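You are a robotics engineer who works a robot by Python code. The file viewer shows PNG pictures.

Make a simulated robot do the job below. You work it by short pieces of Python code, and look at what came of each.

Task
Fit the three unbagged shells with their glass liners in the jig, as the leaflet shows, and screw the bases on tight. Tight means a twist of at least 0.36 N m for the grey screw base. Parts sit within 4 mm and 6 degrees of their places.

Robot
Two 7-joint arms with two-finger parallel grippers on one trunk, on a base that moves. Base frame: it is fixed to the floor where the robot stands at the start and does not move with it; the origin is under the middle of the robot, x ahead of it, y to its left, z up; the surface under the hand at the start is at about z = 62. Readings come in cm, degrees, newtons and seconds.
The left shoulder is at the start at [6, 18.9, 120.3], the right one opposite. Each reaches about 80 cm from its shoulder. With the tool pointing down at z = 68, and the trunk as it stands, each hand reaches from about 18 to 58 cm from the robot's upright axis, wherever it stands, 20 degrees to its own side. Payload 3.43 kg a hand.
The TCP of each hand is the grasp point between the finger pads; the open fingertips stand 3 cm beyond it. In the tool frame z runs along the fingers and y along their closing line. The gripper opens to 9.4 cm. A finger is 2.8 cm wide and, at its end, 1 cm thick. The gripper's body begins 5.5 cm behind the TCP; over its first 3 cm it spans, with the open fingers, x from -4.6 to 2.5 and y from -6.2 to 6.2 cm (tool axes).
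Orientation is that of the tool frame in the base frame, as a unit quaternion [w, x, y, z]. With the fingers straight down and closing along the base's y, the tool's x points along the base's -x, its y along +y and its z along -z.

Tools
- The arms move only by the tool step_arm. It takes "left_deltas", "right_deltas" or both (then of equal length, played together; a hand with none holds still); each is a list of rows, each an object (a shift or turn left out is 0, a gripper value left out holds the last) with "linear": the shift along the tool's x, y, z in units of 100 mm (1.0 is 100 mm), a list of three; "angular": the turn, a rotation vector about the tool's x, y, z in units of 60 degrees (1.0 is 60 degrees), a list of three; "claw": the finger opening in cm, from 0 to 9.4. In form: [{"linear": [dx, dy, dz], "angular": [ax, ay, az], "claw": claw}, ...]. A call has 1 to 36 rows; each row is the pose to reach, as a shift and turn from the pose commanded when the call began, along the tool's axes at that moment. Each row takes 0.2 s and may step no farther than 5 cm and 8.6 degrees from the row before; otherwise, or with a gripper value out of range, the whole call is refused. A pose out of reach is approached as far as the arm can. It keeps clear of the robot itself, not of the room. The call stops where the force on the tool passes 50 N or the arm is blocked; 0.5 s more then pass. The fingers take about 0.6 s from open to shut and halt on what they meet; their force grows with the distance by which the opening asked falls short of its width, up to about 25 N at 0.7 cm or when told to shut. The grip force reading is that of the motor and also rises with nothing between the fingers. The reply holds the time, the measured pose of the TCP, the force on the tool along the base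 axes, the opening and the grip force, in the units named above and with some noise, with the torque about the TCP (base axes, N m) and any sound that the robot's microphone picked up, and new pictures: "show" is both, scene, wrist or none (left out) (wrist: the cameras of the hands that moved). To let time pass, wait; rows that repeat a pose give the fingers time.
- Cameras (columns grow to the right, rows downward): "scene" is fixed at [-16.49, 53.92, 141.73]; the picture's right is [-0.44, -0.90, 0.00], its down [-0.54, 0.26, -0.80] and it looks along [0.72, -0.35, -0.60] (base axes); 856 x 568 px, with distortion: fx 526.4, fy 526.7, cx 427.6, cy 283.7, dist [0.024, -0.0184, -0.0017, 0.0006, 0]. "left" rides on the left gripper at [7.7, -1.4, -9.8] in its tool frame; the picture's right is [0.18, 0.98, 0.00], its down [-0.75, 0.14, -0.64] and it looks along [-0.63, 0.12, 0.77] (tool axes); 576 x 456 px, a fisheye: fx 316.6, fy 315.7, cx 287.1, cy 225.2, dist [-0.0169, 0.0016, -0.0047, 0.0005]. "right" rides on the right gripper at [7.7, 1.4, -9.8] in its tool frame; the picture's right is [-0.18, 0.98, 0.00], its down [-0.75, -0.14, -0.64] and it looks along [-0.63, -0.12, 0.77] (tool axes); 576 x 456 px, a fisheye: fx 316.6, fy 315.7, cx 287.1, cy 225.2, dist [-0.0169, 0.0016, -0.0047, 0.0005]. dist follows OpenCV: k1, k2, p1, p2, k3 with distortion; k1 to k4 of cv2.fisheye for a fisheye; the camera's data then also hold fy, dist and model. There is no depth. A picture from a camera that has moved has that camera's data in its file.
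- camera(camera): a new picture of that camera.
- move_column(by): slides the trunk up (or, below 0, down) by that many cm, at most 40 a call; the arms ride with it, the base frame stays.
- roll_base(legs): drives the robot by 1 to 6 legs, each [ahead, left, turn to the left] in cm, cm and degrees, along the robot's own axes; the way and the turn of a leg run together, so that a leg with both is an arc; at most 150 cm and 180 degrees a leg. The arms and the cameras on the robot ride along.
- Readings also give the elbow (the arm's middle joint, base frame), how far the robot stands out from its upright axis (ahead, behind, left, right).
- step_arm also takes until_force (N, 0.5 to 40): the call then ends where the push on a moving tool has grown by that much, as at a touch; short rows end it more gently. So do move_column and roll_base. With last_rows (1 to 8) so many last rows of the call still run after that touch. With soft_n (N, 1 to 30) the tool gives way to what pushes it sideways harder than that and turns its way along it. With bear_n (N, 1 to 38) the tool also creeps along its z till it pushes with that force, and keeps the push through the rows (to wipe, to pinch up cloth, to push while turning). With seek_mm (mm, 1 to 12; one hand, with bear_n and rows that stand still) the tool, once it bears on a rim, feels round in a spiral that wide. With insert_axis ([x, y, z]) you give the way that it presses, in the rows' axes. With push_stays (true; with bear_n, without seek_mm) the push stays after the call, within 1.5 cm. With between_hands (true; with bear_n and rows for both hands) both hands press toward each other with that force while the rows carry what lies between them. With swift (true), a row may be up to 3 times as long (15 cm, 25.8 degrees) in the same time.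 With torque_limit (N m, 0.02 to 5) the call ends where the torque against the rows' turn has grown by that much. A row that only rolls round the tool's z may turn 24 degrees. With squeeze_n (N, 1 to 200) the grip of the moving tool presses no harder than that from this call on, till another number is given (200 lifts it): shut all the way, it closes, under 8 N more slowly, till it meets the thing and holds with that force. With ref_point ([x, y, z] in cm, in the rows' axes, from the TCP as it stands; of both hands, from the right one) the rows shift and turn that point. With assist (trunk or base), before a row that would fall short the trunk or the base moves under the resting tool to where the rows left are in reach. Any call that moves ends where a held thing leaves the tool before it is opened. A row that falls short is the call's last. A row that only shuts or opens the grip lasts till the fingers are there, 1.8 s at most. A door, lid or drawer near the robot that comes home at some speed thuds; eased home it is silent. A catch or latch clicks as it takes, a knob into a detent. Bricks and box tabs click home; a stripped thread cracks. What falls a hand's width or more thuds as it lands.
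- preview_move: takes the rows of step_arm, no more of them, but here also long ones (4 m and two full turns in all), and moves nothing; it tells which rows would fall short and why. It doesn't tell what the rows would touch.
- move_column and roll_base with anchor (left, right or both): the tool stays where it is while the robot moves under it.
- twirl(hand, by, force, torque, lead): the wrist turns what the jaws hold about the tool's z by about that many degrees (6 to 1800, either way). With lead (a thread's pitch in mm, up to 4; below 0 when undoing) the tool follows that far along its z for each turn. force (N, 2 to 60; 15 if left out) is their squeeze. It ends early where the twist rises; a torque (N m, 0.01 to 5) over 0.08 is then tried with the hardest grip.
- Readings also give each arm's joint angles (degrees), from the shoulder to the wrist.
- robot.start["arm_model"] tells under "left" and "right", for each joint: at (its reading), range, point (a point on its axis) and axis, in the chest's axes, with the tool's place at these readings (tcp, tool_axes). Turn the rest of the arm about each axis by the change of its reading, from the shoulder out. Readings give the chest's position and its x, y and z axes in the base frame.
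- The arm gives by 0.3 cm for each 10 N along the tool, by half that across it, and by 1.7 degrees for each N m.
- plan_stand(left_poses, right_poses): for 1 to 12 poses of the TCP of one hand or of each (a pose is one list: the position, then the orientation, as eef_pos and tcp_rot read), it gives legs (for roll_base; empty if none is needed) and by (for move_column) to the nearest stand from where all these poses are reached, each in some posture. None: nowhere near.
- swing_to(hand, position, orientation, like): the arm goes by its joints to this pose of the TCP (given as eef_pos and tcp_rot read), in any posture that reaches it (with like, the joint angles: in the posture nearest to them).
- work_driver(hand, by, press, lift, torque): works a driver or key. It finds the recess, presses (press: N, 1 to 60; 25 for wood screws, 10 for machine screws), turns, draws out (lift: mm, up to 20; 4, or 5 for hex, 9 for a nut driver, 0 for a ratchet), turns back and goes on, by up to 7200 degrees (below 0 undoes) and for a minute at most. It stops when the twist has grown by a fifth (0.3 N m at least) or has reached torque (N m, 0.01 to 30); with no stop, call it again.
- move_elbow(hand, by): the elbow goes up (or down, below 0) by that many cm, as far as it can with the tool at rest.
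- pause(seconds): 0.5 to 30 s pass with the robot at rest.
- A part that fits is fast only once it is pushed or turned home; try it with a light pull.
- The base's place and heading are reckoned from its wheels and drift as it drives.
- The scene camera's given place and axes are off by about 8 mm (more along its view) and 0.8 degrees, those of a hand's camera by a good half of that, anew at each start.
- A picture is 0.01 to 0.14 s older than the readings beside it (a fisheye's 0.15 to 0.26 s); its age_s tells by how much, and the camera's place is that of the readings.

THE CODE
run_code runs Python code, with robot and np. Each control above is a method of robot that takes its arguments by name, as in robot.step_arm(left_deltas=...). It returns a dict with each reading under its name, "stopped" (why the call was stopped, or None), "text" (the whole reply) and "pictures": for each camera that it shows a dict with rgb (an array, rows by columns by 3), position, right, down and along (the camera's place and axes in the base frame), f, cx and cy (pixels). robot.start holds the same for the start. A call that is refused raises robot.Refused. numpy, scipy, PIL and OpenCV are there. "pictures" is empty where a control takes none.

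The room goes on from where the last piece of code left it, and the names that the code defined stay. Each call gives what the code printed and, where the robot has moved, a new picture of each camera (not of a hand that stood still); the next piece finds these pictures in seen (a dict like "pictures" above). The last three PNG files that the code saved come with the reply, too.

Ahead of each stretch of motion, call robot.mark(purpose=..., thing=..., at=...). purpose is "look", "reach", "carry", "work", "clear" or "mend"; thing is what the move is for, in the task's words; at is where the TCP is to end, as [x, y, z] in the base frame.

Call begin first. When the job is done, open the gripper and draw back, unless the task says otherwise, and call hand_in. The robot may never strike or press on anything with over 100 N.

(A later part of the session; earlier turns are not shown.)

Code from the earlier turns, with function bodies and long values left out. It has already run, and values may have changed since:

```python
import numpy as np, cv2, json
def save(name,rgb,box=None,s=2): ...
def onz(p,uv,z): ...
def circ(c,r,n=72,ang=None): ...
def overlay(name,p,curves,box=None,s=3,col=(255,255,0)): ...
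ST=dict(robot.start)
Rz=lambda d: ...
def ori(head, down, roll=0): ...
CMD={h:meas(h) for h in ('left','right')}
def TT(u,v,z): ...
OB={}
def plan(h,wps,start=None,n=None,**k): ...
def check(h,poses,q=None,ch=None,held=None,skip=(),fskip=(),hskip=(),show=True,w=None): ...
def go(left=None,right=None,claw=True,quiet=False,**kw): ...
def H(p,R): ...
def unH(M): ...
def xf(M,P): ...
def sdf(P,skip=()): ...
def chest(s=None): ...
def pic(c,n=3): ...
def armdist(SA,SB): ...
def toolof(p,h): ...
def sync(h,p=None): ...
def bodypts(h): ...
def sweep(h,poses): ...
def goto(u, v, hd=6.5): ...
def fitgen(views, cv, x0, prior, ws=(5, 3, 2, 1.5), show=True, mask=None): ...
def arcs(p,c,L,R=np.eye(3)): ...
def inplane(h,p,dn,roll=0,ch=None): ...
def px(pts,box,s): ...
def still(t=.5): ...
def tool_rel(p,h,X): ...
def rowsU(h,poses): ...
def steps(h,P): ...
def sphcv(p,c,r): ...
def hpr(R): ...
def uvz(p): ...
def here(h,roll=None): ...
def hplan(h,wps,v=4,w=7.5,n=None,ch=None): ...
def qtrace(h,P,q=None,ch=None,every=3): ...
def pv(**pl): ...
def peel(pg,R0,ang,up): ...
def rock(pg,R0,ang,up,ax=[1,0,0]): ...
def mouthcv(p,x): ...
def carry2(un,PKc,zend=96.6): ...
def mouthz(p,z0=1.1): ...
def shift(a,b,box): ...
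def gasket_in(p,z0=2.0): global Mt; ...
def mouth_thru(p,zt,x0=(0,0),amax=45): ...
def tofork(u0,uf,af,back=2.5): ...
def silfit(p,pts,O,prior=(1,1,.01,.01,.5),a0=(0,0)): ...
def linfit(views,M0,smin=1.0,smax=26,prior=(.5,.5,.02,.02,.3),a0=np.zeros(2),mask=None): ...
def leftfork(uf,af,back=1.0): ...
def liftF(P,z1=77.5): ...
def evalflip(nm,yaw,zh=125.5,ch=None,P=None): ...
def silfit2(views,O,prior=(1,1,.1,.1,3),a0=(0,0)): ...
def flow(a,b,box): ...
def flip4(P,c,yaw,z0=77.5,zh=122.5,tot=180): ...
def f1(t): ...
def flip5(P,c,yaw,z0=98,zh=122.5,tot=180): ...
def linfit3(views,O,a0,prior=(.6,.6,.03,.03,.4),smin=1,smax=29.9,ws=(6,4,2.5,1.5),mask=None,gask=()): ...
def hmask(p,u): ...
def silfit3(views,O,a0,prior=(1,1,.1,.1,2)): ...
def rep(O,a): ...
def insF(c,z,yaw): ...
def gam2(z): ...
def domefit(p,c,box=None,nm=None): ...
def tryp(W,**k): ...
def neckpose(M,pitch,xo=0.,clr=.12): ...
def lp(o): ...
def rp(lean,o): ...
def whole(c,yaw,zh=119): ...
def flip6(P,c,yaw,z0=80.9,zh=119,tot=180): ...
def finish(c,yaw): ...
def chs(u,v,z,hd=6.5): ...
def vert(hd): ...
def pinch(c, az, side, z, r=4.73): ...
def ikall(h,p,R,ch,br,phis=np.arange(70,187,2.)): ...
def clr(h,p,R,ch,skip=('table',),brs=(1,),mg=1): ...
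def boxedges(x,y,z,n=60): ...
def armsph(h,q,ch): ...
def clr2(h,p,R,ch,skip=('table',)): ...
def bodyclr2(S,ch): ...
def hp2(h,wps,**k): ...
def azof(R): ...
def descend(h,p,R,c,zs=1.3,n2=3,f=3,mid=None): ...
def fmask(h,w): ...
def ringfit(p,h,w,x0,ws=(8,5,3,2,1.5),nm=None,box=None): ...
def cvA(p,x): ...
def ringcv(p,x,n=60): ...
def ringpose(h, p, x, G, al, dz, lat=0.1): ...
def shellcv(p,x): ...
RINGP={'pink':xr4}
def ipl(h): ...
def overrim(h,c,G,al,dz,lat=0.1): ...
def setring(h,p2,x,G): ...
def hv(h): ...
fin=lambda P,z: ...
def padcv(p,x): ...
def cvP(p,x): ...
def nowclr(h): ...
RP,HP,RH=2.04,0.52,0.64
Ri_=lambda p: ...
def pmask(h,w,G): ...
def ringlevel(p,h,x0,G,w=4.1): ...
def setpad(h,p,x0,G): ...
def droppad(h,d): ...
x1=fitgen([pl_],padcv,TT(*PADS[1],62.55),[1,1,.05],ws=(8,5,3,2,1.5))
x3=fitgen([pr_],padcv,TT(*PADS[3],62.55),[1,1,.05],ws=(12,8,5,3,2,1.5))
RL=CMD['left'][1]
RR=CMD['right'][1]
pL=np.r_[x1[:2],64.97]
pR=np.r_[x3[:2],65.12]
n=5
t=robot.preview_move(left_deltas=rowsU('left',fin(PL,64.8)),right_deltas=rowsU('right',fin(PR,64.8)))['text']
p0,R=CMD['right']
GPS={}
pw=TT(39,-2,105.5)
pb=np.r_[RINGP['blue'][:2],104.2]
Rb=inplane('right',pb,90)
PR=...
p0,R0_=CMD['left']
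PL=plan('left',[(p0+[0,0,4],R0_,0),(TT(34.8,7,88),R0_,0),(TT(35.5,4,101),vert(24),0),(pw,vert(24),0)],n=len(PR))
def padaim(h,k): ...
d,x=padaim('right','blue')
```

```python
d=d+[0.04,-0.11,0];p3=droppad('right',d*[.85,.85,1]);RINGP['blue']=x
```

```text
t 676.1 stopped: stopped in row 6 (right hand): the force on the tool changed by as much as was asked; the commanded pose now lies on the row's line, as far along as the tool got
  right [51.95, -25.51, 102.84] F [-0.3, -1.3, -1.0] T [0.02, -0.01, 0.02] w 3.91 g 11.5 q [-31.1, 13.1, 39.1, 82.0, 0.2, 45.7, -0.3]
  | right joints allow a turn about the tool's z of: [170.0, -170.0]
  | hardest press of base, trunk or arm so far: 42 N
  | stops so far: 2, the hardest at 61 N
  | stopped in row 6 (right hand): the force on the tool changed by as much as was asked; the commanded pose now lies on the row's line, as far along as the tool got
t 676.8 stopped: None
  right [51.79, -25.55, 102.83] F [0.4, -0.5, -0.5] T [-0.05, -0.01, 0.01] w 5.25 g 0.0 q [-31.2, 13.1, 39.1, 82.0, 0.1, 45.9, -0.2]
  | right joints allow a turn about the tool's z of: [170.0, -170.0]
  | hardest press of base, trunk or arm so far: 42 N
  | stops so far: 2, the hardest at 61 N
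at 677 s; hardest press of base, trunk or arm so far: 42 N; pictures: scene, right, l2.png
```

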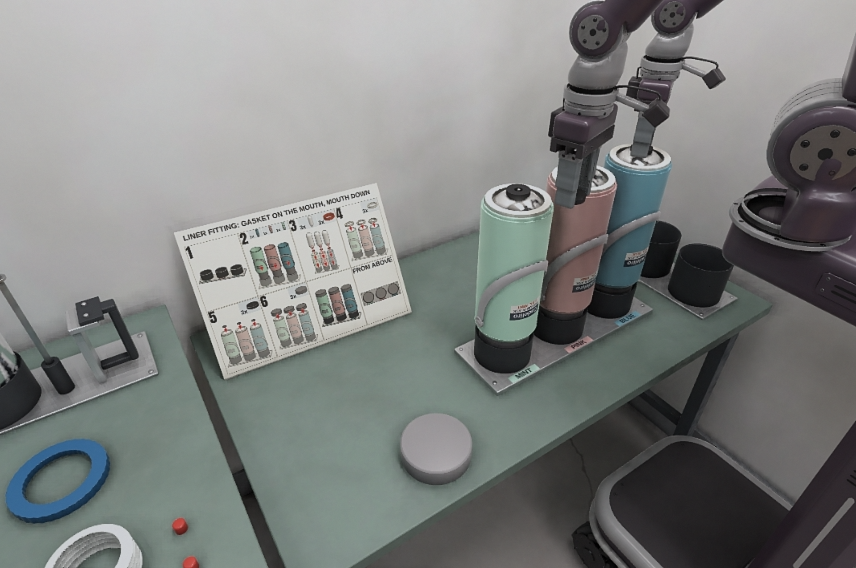

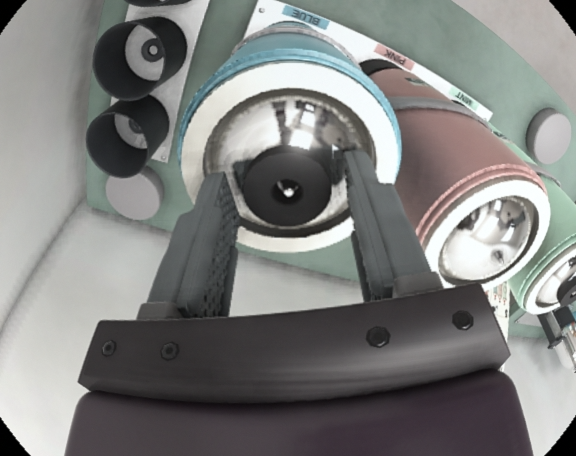

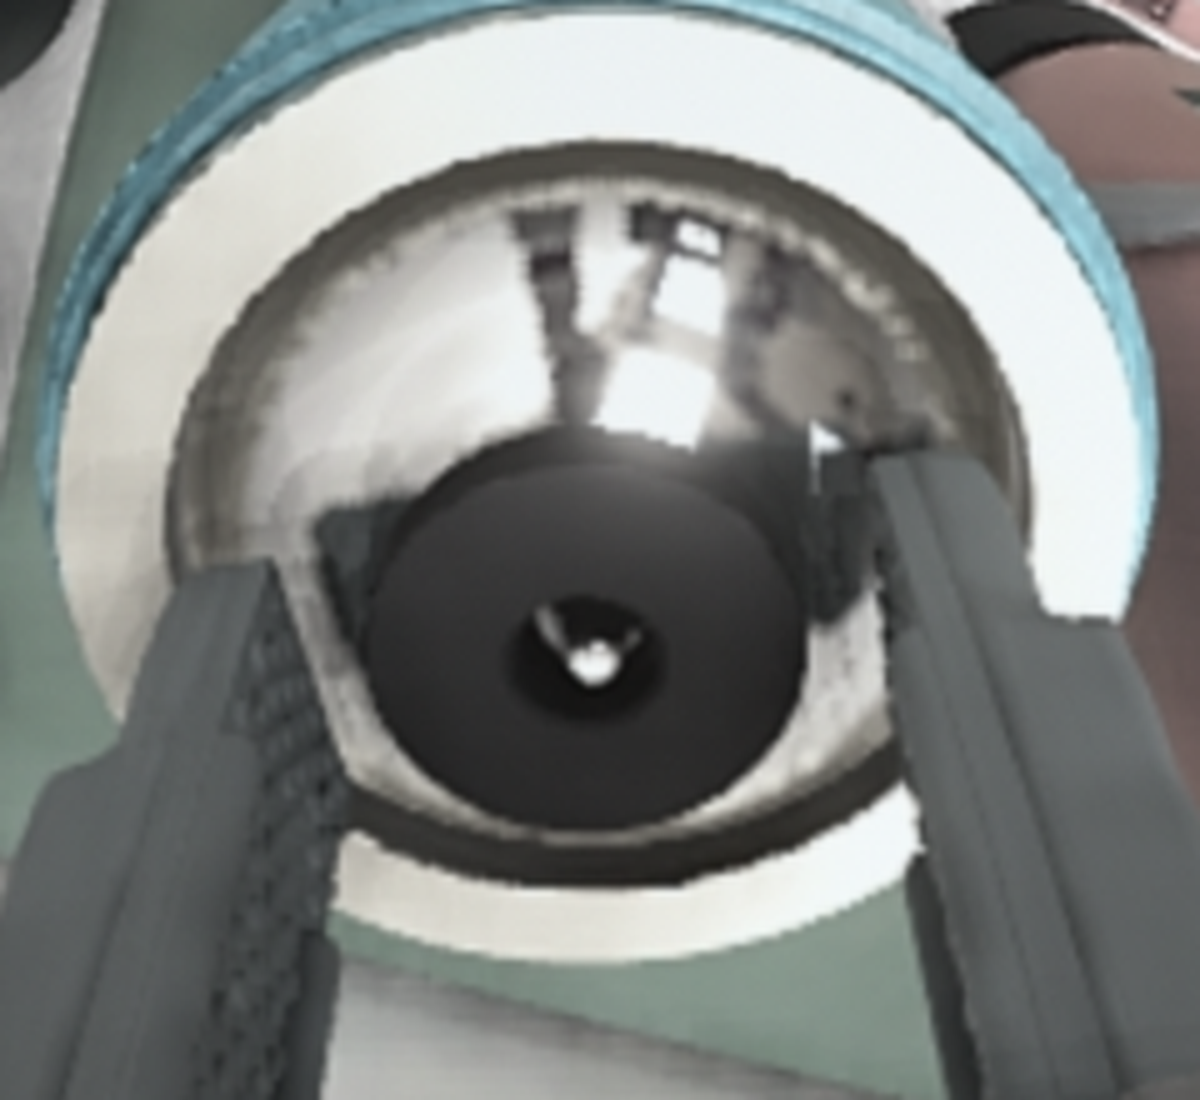

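```python
sync('right');p0,R0_=CMD['right'];pe=TT(47,-43,108)
pp=np.r_[RINGP['pink'][:2]+TT(0,-.3,0)[:2],104.2];Rp=inplane('left',pp,90)
PR=plan('right',[(p0+[0,0,3.2],R0_,5.3),(pe,inplane('right',pe,90),5.5)],v=3)
PL=plan('left',[(TT(43,-8,106),vert(16),0),(pp+TT(-.7,.7,1),Rp,0),(pp,Rp,0)],n=len(PR)+2)
print(armdist(sweep('left',PL),sweep('right',PR+[PR[-1]]*2)));t=robot.preview_move(left_deltas=rowsU('left',PL),right_deltas=rowsU('right',PR+[PR[-1]]*2))['text'];print(t)
if 'every row' in t:
    robot.mark(purpose='carry',thing='black pad onto the pink liner',at=[float(v) for v in np.r_[pp[:2],102.7]])
    r=go(left=PL,right=PR,claw=('right',));still();d,x=padaim('left','pink')
```

```text
12.420521234485989
every row is in reach
t 679.8 stopped: None
  left [49.87, -10.76, 104.09] F [0.7, -1.3, 0.1] T [0.03, 0.02, 0.0] w 3.91 g 11.7 q [-3.2, 6.9, 31.7, 103.9, 0.0, 37.4, 0.2]
  right [51.36, -38.24, 107.93] F [-0.8, 0.3, 0.6] T [0.03, -0.01, 0.0] w 5.43 g 0.1 q [-14.4, -3.5, 40.4, 96.2, 0.1, 46.6, 0.4]
  | left joints allow a turn about the tool's z of: [170.0, -170.0]
  | right joints allow a turn about the tool's z of: [170.0, -170.0]
  | hardest press of base, trunk or arm so far: 42 N
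  | stops so far: 2, the hardest at 61 N
fit [ 49.78 -10.03 101.9 ] cost 0.22 46
pad in tool [-0.11  0.01  2.26]
fit [49.9  -9.85 98.78  0.05 -0.4 ] cost 0.14 76
fit [49.9  -9.85 98.8   0.01 -0.06] cost 0.15 76
to go [ 0.12  0.18 -1.43]
at 680 s; hardest press of base, trunk or arm so far: 42 N; pictures: scene, right, left, l2.png
```

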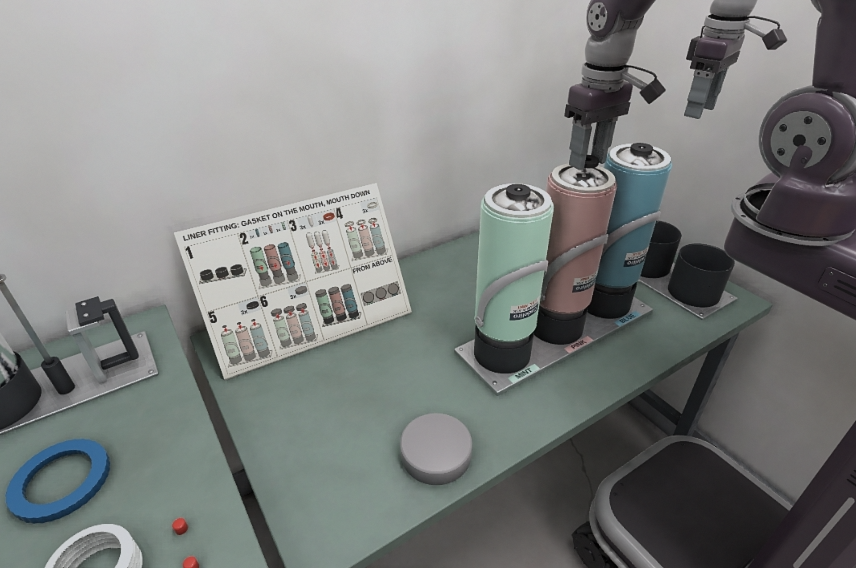

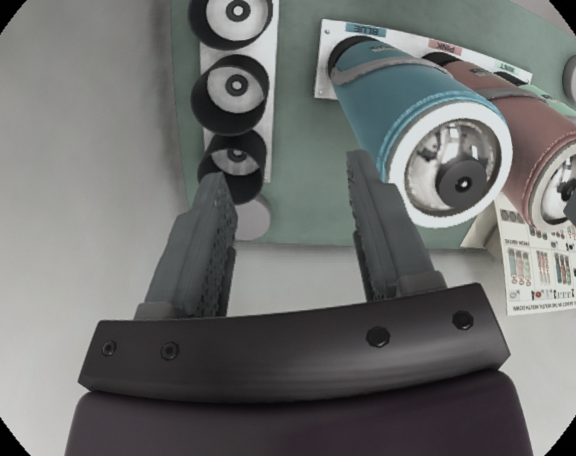

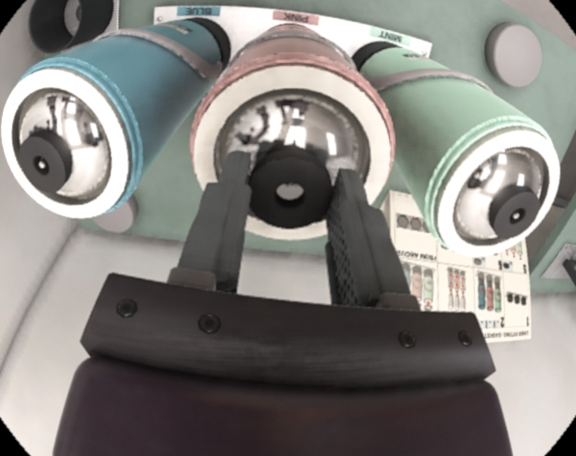

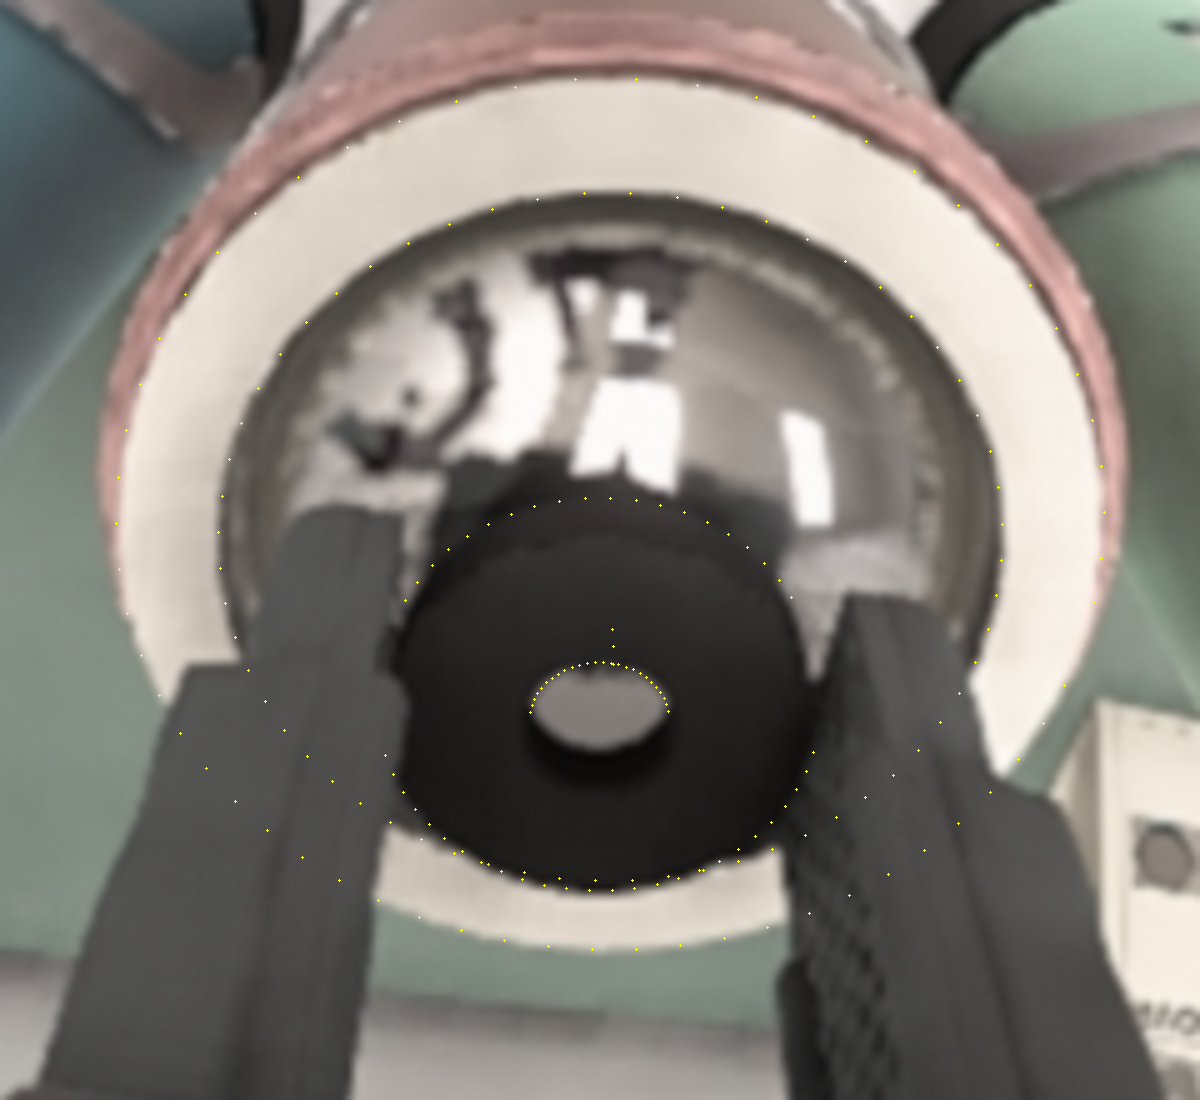

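```python
p3=droppad('left',d*[.85,.85,1]);RINGP['pink']=x;ps=pic('scene');save('s.png',ps['rgb'],(470,130,690,240),6)
print(ST['chest position'],ST['stands out'])
```

```text
t 682.2 stopped: stopped in row 6 (left hand): the force on the tool changed by as much as was asked; the commanded pose now lies on the row's line, as far along as the tool got
  left [49.89, -10.72, 102.71] F [0.3, -1.1, -0.3] T [-0.04, -0.02, -0.04] w 3.91 g 12.0 q [-3.2, 8.4, 32.8, 103.6, 0.0, 35.0, 0.1]
  | left joints allow a turn about the tool's z of: [170.0, -170.0]
  | hardest press of base, trunk or arm so far: 42 N
  | stops so far: 2, the hardest at 61 N
  | stopped in row 6 (left hand): the force on the tool changed by as much as was asked; the commanded pose now lies on the row's line, as far along as the tool got
t 682.7 stopped: None
  left [49.85, -10.75, 102.73] F [-0.7, -0.2, -0.2] T [0.01, 0.0, -0.01] w 5.22 g 0.0 q [-3.2, 8.3, 32.8, 103.6, 0.0, 35.1, 0.1]
  | left joints allow a turn about the tool's z of: [170.0, -170.0]
  | hardest press of base, trunk or arm so far: 42 N
  | stops so far: 2, the hardest at 61 N
[12.12, -31.42, 117.99] [44.6, 24.7, 25.9, 26.8]
at 683 s; hardest press of base, trunk or arm so far: 42 N; pictures: scene, left, l2.png, s.png
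```

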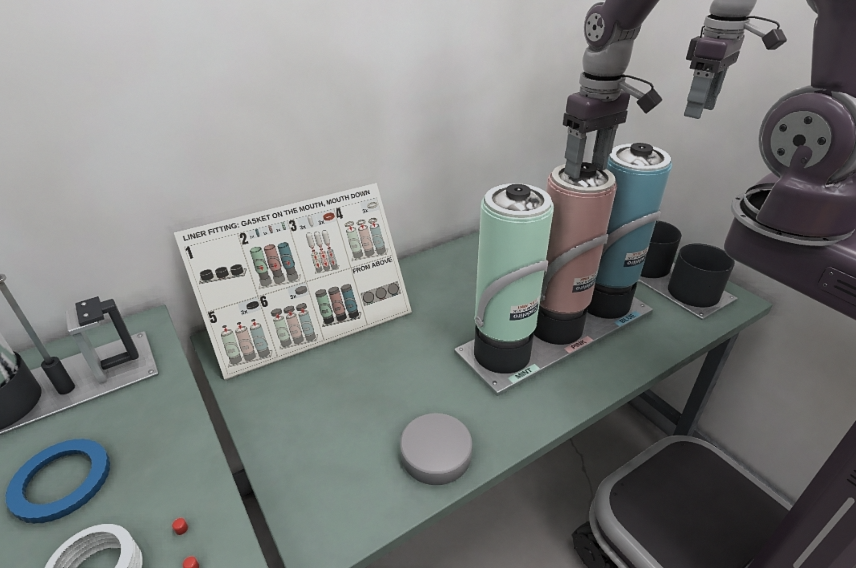

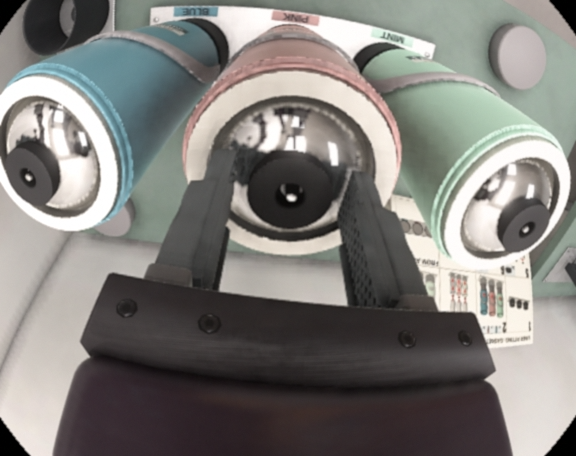

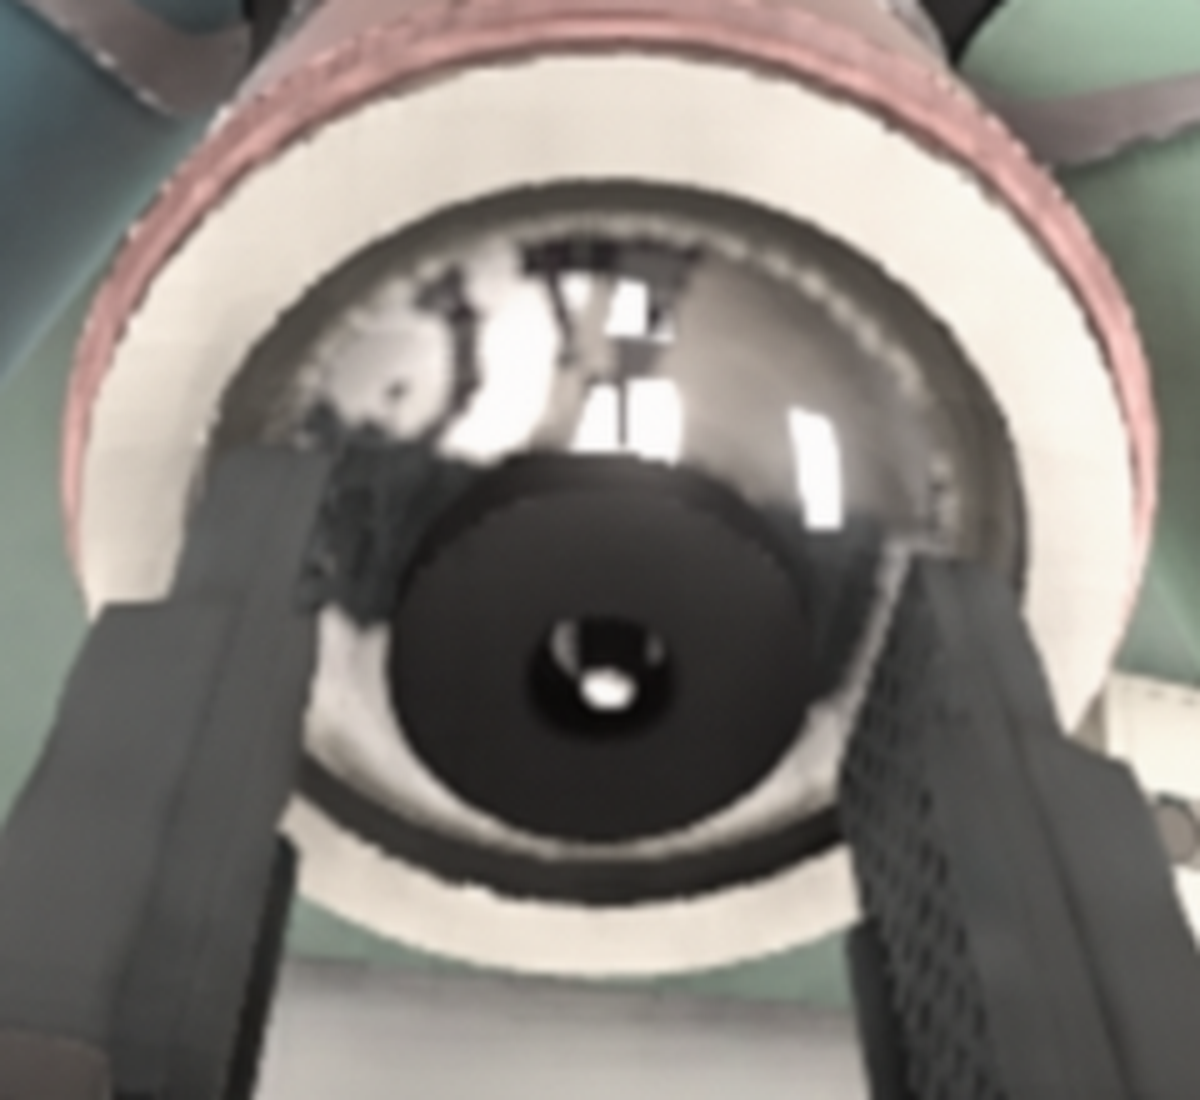

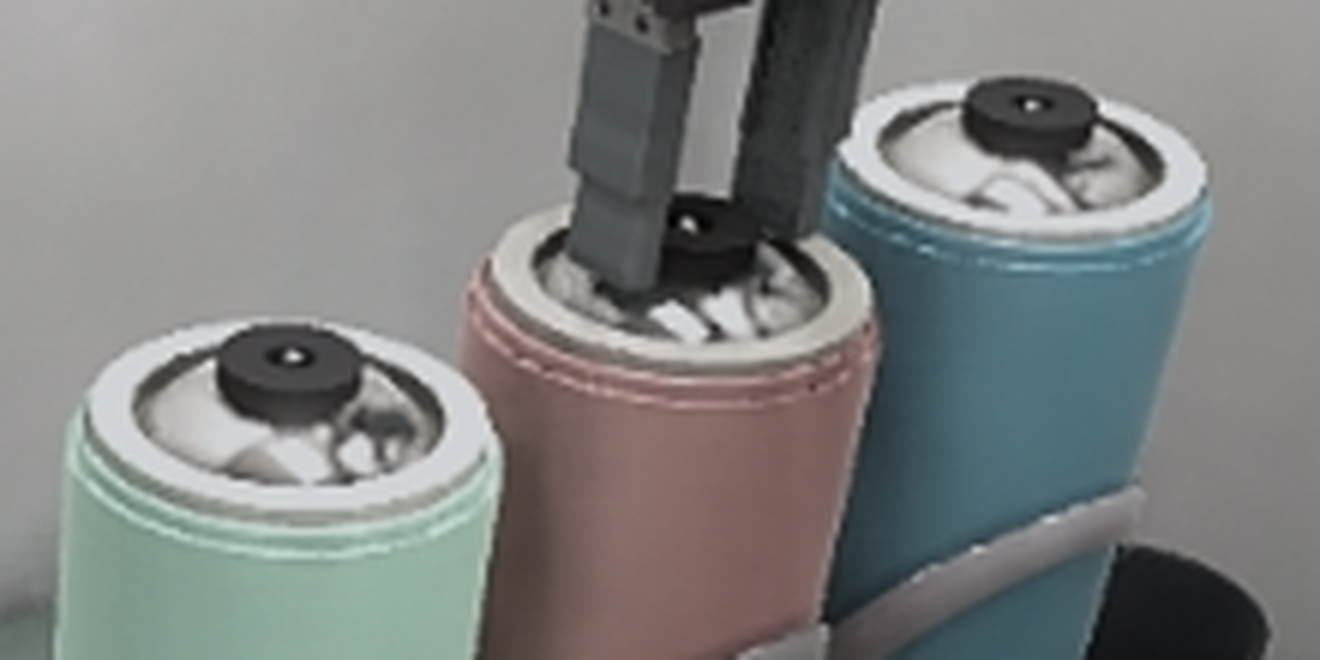

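```python
def basecv(p,x):
    return arcs(p,np.r_[x[:2],62+x[2]],[(x[3]-x[4]*.3,-x[4]*.3,'f',80),(x[3],-x[2],'n',70)])
ps=pic('scene',8);xb=fitgen([ps],basecv,np.r_[TT(36.5,24,0)[:2],3.7,6.1,.3],[1,1,1,.3,.01]);print(uvz(np.r_[xb[:2],0]));overlay('s.png',ps,[basecv(ps,xb)[0]],(385,400,490,495),9)
RB=6.08;WB=5.0
def bhand(h,ov=0.,gam=90,w=None,zc=0.6):
    w=WB if w is None else w;s=1 if h=='left' else -1;R=ori(-90*s,gam,0);d=np.sqrt(RB**2-(w/2)**2)-ov
    return H(np.array([0,s*d,zc])-R@np.array([-1.4,0,3.]),R)
def BF(u,v,z,yaw=0): return H(TT(u,v,z),Rz(6.5+yaw))
def armopts(h,M,ch,skip):
    p,R=unH(M);m,Q,ph=ikall(h,p,R,ch,1,np.arange(120,181,3.));ok=np.where((m>2)&(Q[:,1]<106))[0];o=[]
    for i in ok:
        S=armsph(h,Q[i],ch);o.append((ph[i],Q[i,1],Q[i,2],min((x-S[:,3]).min() for x in sdf(S[:,:3],skip).values()),bodyclr2(S[10:],ch)))
    return np.array(o)
def show(h,M,ch,skip=('table','baseM','baseR','baseL')):
    o=armopts(h,M,ch,skip)
    if not len(o): return h[0]+' none'
    B=xf(M,bodypts(h));return '%s phi %d..%d j2 %d..%d clr %.1f..%.1f self %.1f hand %.1f/%.1f'%(h[0],o[0,0],o[-1,0],o[:,1].min(),o[:,1].max(),o[0,3],o[-1,3],o[:,4].min(),min(x.min() for x in sdf(B,skip).values()),bodyclr2(np.c_[B,0*B[:,0]],ch))
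for st in [(22,-17,122),(26,-17,122),(26,-24,122),(26,-24,126),(29,-24,122),(26,-30,122)]:
    ch=chs(*st);print(st)
    for nm,F in (('M',BF(64.3,-17.2,62)),('R66-33',BF(66,-33,62)),('R66-28',BF(66,-28,62)),('pink',BF(48.6,-15.3,101.5)),('blue',BF(48.7,-30.5,101.5))):
        print('   ',nm,' | '.join(show(h,F@bhand(h),ch) for h in ('left','right')))
```

```text
fit [33.95 27.76  3.33  6.12  0.3 ] cost 0.04 51
[36.88 23.73  0.  ]
(22, -17, 122)
    M l phi 150..168 j2 85..94 clr 1.1..4.5 self 5.2 hand 2.7/36.2 | r phi 153..168 j2 85..94 clr 0.2..4.2 self 5.7 hand 3.1/36.2
    R66-33 l none | r phi 153..168 j2 85..94 clr 3.2..5.3 self 6.4 hand 3.1/37.3
    R66-28 l phi 141..150 j2 103..105 clr -1.7..0.8 self 2.6 hand 4.5/37.3 | r phi 153..171 j2 85..103 clr 1.6..6.0 self 6.5 hand 3.6/37.3
    pink l phi 153..165 j2 -15..12 clr 13.8..13.8 self 10.2 hand 9.9/7.3 | r phi 153..162 j2 -10..10 clr 13.9..13.9 self 10.4 hand 9.9/7.3
    blue l phi 135..153 j2 -15..21 clr 13.8..13.8 self 10.4 hand 9.9/7.4 | r phi 159..165 j2 -10..2 clr 13.8..13.8 self 10.5 hand 9.9/7.4
(26, -17, 122)
    M l phi 156..177 j2 78..92 clr 2.7..5.2 self 4.9 hand 2.7/33.8 | r phi 156..177 j2 78..91 clr 1.0..5.5 self 4.9 hand 3.1/33.8
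    R66-33 l phi 141..150 j2 101..103 clr -1.6..1.8 self 1.2 hand 4.2/34.7 | r phi 156..177 j2 78..91 clr 4.0..5.3 self 5.8 hand 3.1/34.7
    R66-28 l phi 147..162 j2 92..100 clr 0.1..4.2 self 3.0 hand 4.5/34.7 | r phi 156..180 j2 77..100 clr 2.4..6.6 self 5.8 hand 3.6/34.7
    pink l phi 159..165 j2 -14..-1 clr 13.8..13.8 self 6.7 hand 9.9/3.3 | r phi 156..165 j2 -14..5 clr 13.9..13.9 self 6.7 hand 9.9/3.3
    blue l phi 141..156 j2 -14..19 clr 13.8..13.8 self 6.8 hand 9.9/3.4 | r phi 165..165 j2 -10..-10 clr 13.8..13.8 self 6.8 hand 9.9/3.4
(26, -24, 122)
    M l phi 159..180 j2 75..89 clr 2.4..5.1 self 5.7 hand 2.7/33.8 | r phi 153..171 j2 83..95 clr 0.3..4.9 self 4.1 hand 3.1/33.8
    R66-33 l phi 150..165 j2 89..99 clr 1.7..5.7 self 3.8 hand 4.2/34.7 | r phi 156..180 j2 78..103 clr 5.0..5.3 self 5.8 hand 3.1/34.7
    R66-28 l phi 153..171 j2 84..97 clr 1.5..6.3 self 4.8 hand 4.5/34.7 | r phi 156..177 j2 79..95 clr 3.0..6.6 self 5.8 hand 3.6/34.7
    pink l phi 165..165 j2 -10..-10 clr 13.8..13.8 self 6.7 hand 9.9/3.3 | r phi 150..162 j2 -10..21 clr 12.8..13.9 self 6.7 hand 9.9/3.3
    blue l phi 150..162 j2 -15..11 clr 13.8..13.8 self 6.8 hand 9.9/3.4 | r phi 162..165 j2 -14..-8 clr 13.8..13.8 self 6.8 hand 9.9/3.4
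(26, -24, 126)
    M l phi 159..177 j2 89..99 clr 2.4..5.1 self 4.7 hand 2.7/37.1 | r phi 153..165 j2 98..102 clr 0.3..3.5 self 2.5 hand 3.1/37.1
    R66-33 l phi 150..153 j2 105..105 clr 1.7..2.7 self 2.1 hand 4.2/38.0 | r phi 159..174 j2 92..100 clr 5.3..5.3 self 5.2 hand 3.1/38.0
    R66-28 l phi 153..165 j2 98..103 clr 1.5..4.9 self 3.2 hand 4.5/38.0 | r phi 156..171 j2 93..99 clr 3.0..6.2 self 4.4 hand 3.6/38.0
    pink l phi 171..180 j2 -11..5 clr 13.8..13.8 self 5.5 hand 9.9/3.3 | r phi 153..171 j2 -13..30 clr 12.3..13.9 self 5.5 hand 9.9/3.3
    blue l phi 156..171 j2 -13..18 clr 13.8..13.8 self 5.6 hand 9.9/3.4 | r phi 168..180 j2 -15..7 clr 13.8..13.8 self 5.6 hand 9.9/3.4
(29, -24, 122)
    M l phi 162..180 j2 71..78 clr 3.1..5.2 self 4.7 hand 2.7/32.2 | r phi 156..177 j2 79..94 clr 1.2..5.5 self 3.4 hand 3.1/32.2
    R66-33 l phi 153..171 j2 83..96 clr 2.7..6.6 self 3.5 hand 4.2/33.0 | r phi 162..180 j2 73..82 clr 5.3..5.3 self 5.8 hand 3.1/33.0
    R66-28 l phi 156..177 j2 79..95 clr 2.4..6.9 self 4.2 hand 4.5/33.0 | r phi 159..180 j2 74..86 clr 3.8..6.6 self 5.0 hand 3.6/33.0
    pink l none | r phi 153..162 j2 -10..10 clr 12.7..13.9 self 4.2 hand 9.9/0.3
    blue l phi 156..165 j2 -10..12 clr 13.8..13.8 self 4.2 hand 9.9/0.4 | r none
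(26, -30, 122)
    M l phi 159..180 j2 75..87 clr 1.9..5.1 self 5.7 hand 2.7/33.8 | r phi 147..162 j2 91..97 clr -0.9..2.9 self 2.5 hand 3.1/33.8
    R66-33 l phi 153..171 j2 83..94 clr 2.8..6.4 self 4.9 hand 4.2/34.7 | r phi 156..177 j2 79..98 clr 5.3..5.3 self 5.8 hand 3.1/34.7
    R66-28 l phi 156..177 j2 80..102 clr 2.3..6.9 self 5.7 hand 4.5/34.7 | r phi 153..174 j2 82..102 clr 3.2..6.6 self 4.9 hand 3.6/34.7
    pink l phi 165..165 j2 -10..-10 clr 13.8..13.8 self 6.7 hand 9.9/3.3 | r phi 138..156 j2 -15..26 clr 5.5..8.6 self 6.7 hand 9.9/3.3
    blue l phi 159..165 j2 -10..2 clr 13.8..13.8 self 6.8 hand 9.9/3.4 | r phi 159..165 j2 -12..0 clr 7.2..8.6 self 6.8 hand 9.9/3.4
at 683 s; hardest press of base, trunk or arm so far: 42 N; pictures: s.png
```

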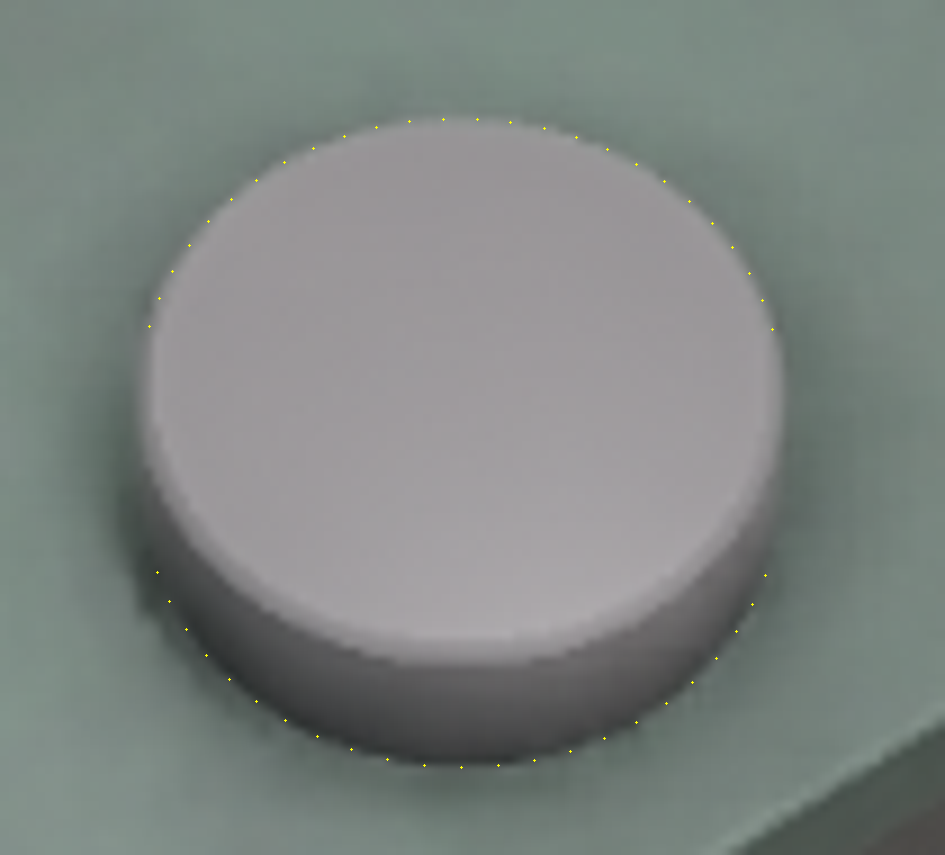

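```python
pr_=pic('right');save('r0.png',pr_['rgb'],(170,100,370,260),5)
sync('left');p0,R=CMD['left'];robot.mark(purpose='clear',thing='black pad on the pink liner',at=[float(v) for v in p0+[0,0,4.5]])
r=go(left=plan('left',[(p0+[0,0,4.5],R,5.6)],v=2.5))
robot.mark(purpose='reach',thing='grey base in the far corner',at=[float(v) for v in TT(80,-49.8,68.4)])
r=goto(25,-30);still();pl_=pic('left');pr_=pic('right');ps=pic('scene');print(uvz(chest()[0]),here('left'),here('right'))
def bcv(p,x): return arcs(p,x[:3],[(RB-.1,-.1,'f',80),(RB,-HB,'n',70)])
HB=3.4
overlay('l.png',pl_,[circ(RINGP[k][:3],5.5) for k in RINGP]+[circ(TT(64.3,-17.2,65.4),6.1),circ(TT(81.5,-49.8,65.4),6.1)],s=2)
overlay('r.png',pr_,[circ(RINGP[k][:3],5.5) for k in RINGP]+[circ(TT(64.3,-17.2,65.4),6.1),circ(TT(81.5,-49.8,65.4),6.1),circ(TT(67.5,-51.3,71),5.9)],s=2)
```

```text
t 684.6 stopped: None
  left [49.98, -10.7, 107.18] F [-0.2, -0.3, 0.6] T [0.0, 0.03, 0.0] w 5.62 g 0.0 q [-3.2, 4.4, 28.9, 103.8, 0.0, 42.8, 0.1]
  | left joints allow a turn about the tool's z of: [170.0, -170.0]
  | hardest press of base, trunk or arm so far: 42 N
  | stops so far: 2, the hardest at 61 N
t 686.7 stopped: None
  left [66.48, -6.32, 107.15] F [0.2, -0.2, 0.6] T [0.01, 0.0, 0.0] w 5.62 g 0.0 q [-3.1, 4.3, 28.9, 103.8, 0.1, 42.8, 0.0]
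  right [67.88, -33.72, 107.91] F [0.3, 0.3, 0.2] T [0.01, -0.01, 0.02] w 5.43 g 0.0 q [-14.4, -3.6, 40.5, 96.3, 0.1, 46.5, 0.4]
  | hardest press of base, trunk or arm so far: 42 N
  | stops so far: 2, the hardest at 61 N
[28.66, -26.98, 5.7] [28.57, -27.13, 118.01] [44.5, 26.3, 26.3, 26.9]
[ 25.46 -29.87 118.01] (array([ 65.16462832, -12.83646985, 107.15      ]), 0, np.float64(2.2637623091599135), np.float64(89.88543877659075), np.float64(-1.317570629944982), 5.6) (array([ 63.90627015, -40.24334006, 107.91      ]), 0, np.float64(55.73833792213241), np.float64(89.6757450986722), np.float64(35.20785375708253), 5.5)
at 687 s; hardest press of base, trunk or arm so far: 42 N; pictures: scene, right, left, r0.png, l.png, r.png
```

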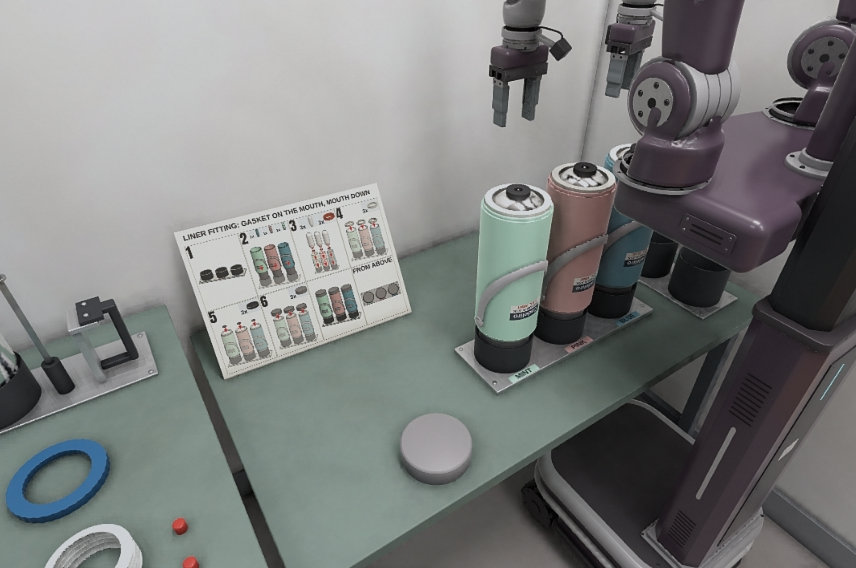

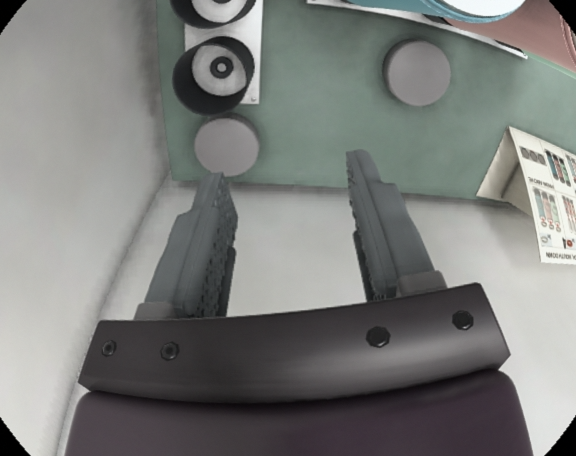

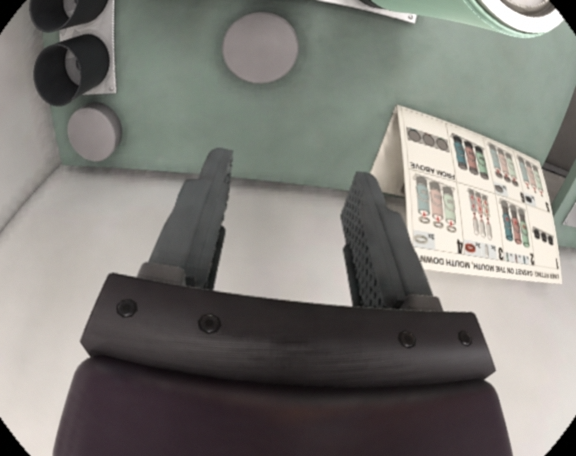

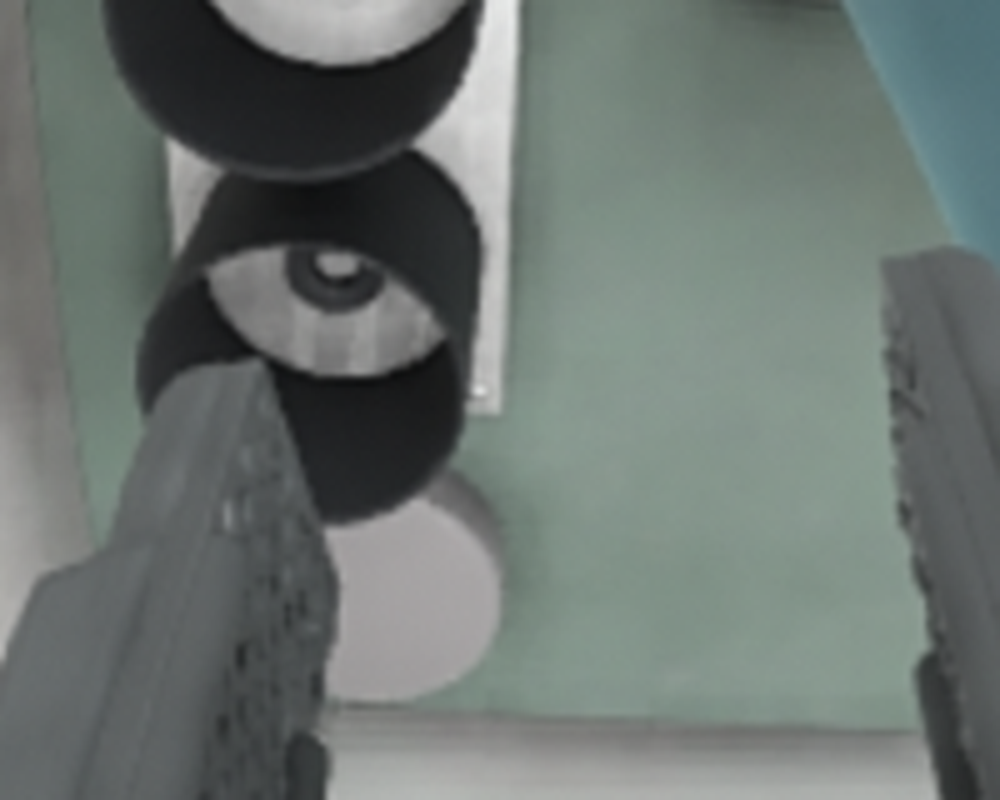

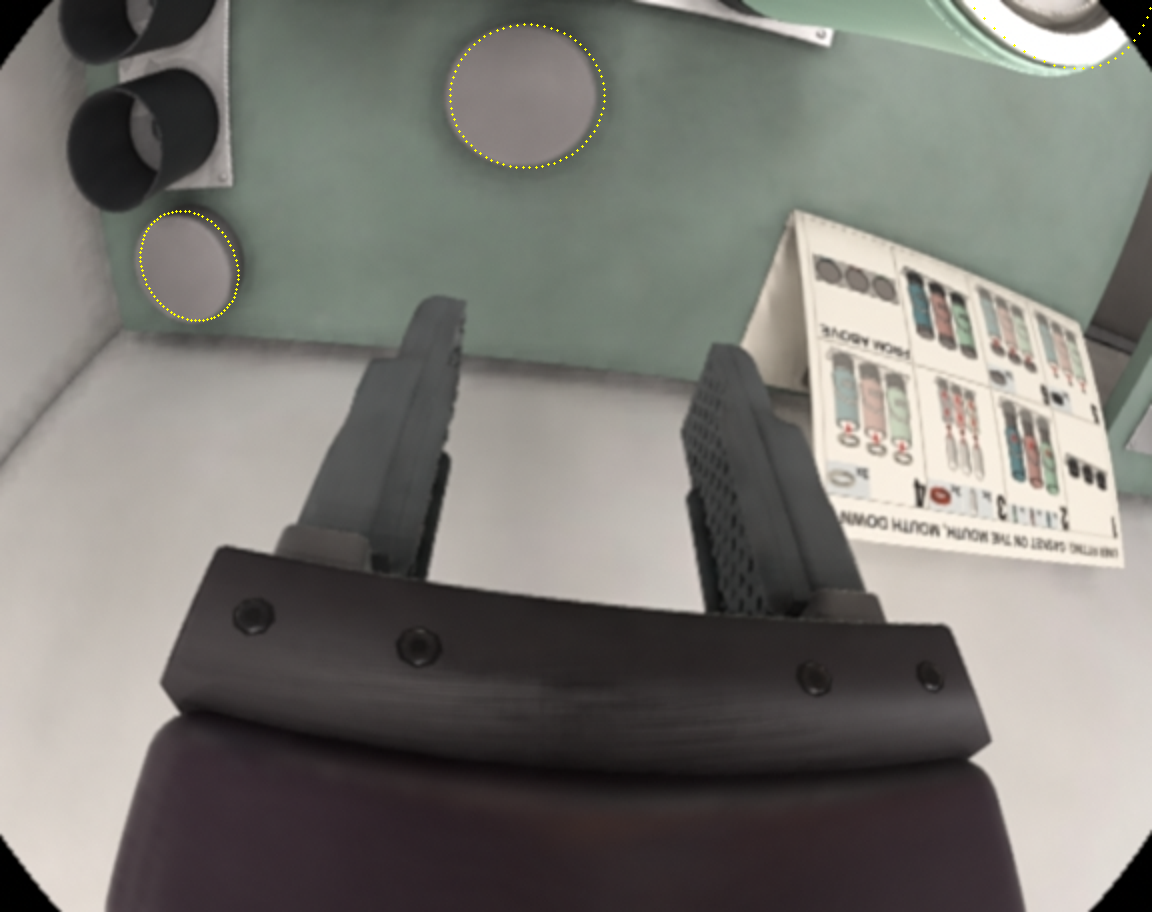

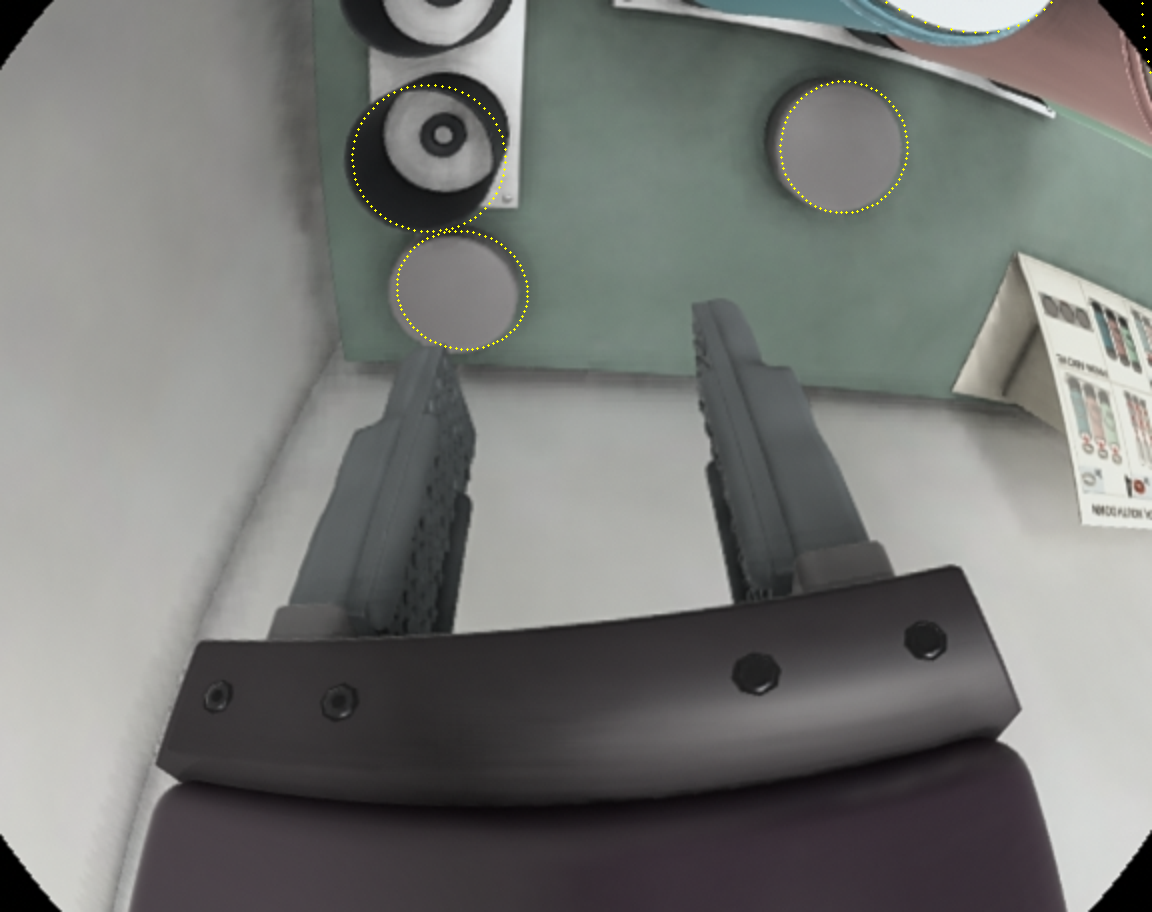

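```python
def bcv(p,x):
    d=np.hypot(*(p['position'][:2]-x[:2]))
    L=[(RB-.08,-.15,'f',85)]+([(RB,-HB,'n',min(70,np.degrees(np.arccos(RB/d))*.9))] if d>RB+3 else [(RB-.03,-.25,'n',85)])
    return arcs(p,x[:3],L)
BP={}
for nm,c in (('R',(81.5,-50.3)),('M',(64.3,-17.4))):
    for p_,h in ((pl_,'left'),(pr_,'right')):
        x=fitgen([p_],bcv,TT(*c,65.4),[1,1,.05],ws=(5,3,2,1.5),mask=fmask(h,5.5),show=False);print(nm,h,uvz(x));BP[nm,h]=x
print('plate corner',uvz(onz(pr_,px([(517,208)],(0,0),2),63)),uvz(onz(pl_,px([(232,186)],(0,0),2),63)),'table corner',uvz(onz(pr_,px([(344,360)],(0,0),2),62)),'jig corner',uvz(onz(pr_,px([(614,6)],(0,0),2),63)))
overlay('r.png',pr_,[bcv(pr_,BP[k,'right'])[0] for k in 'RM'],(160,20,480,200),4)
OB['baseR']=[(*BP['R','right'][:2],6.1,62,65.4)];OB['baseM']=[(*BP['M','right'][:2],6.1,62,65.4)];OB['baseL']=[(*xb[:2],6.1,62,65.4)]
for z in (112,114,116):
    ch=(chest()[0]*[1,1,0]+[0,0,z],chest()[1])
    print(z,show('right',H(TT(80,-50,68.4),vert(8)),ch),'||',show('right',H(TT(68,-34,68.4),vert(28)),ch))
```

```text
R left [ 81.91 -50.78  65.42]
R right [ 82.01 -50.72  65.42]
M left [ 64.33 -17.73  65.39]
M right [ 64.43 -17.69  65.42]
plate corner [ 73.93 -45.02  63.  ] [ 73.8  -44.77  63.  ] table corner [ 91.46 -63.61  62.  ] jig corner [ 55.15 -37.95  63.  ]
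112 r phi 132..147 j2 73..80 clr 7.6..7.6 self 9.2 hand 5.0/34.0 || r phi 144..171 j2 48..80 clr 3.7..8.4 self 8.1 hand 2.6/23.1
114 r phi 132..147 j2 78..85 clr 7.6..7.6 self 8.3 hand 5.0/34.8 || r phi 144..171 j2 54..81 clr 3.7..8.4 self 7.2 hand 2.6/24.4
116 r phi 132..147 j2 85..92 clr 7.6..7.6 self 7.5 hand 5.0/35.8 || r phi 147..171 j2 60..85 clr 4.3..8.4 self 7.4 hand 2.6/25.7
at 687 s; hardest press of base, trunk or arm so far: 42 N; pictures: r.png
```

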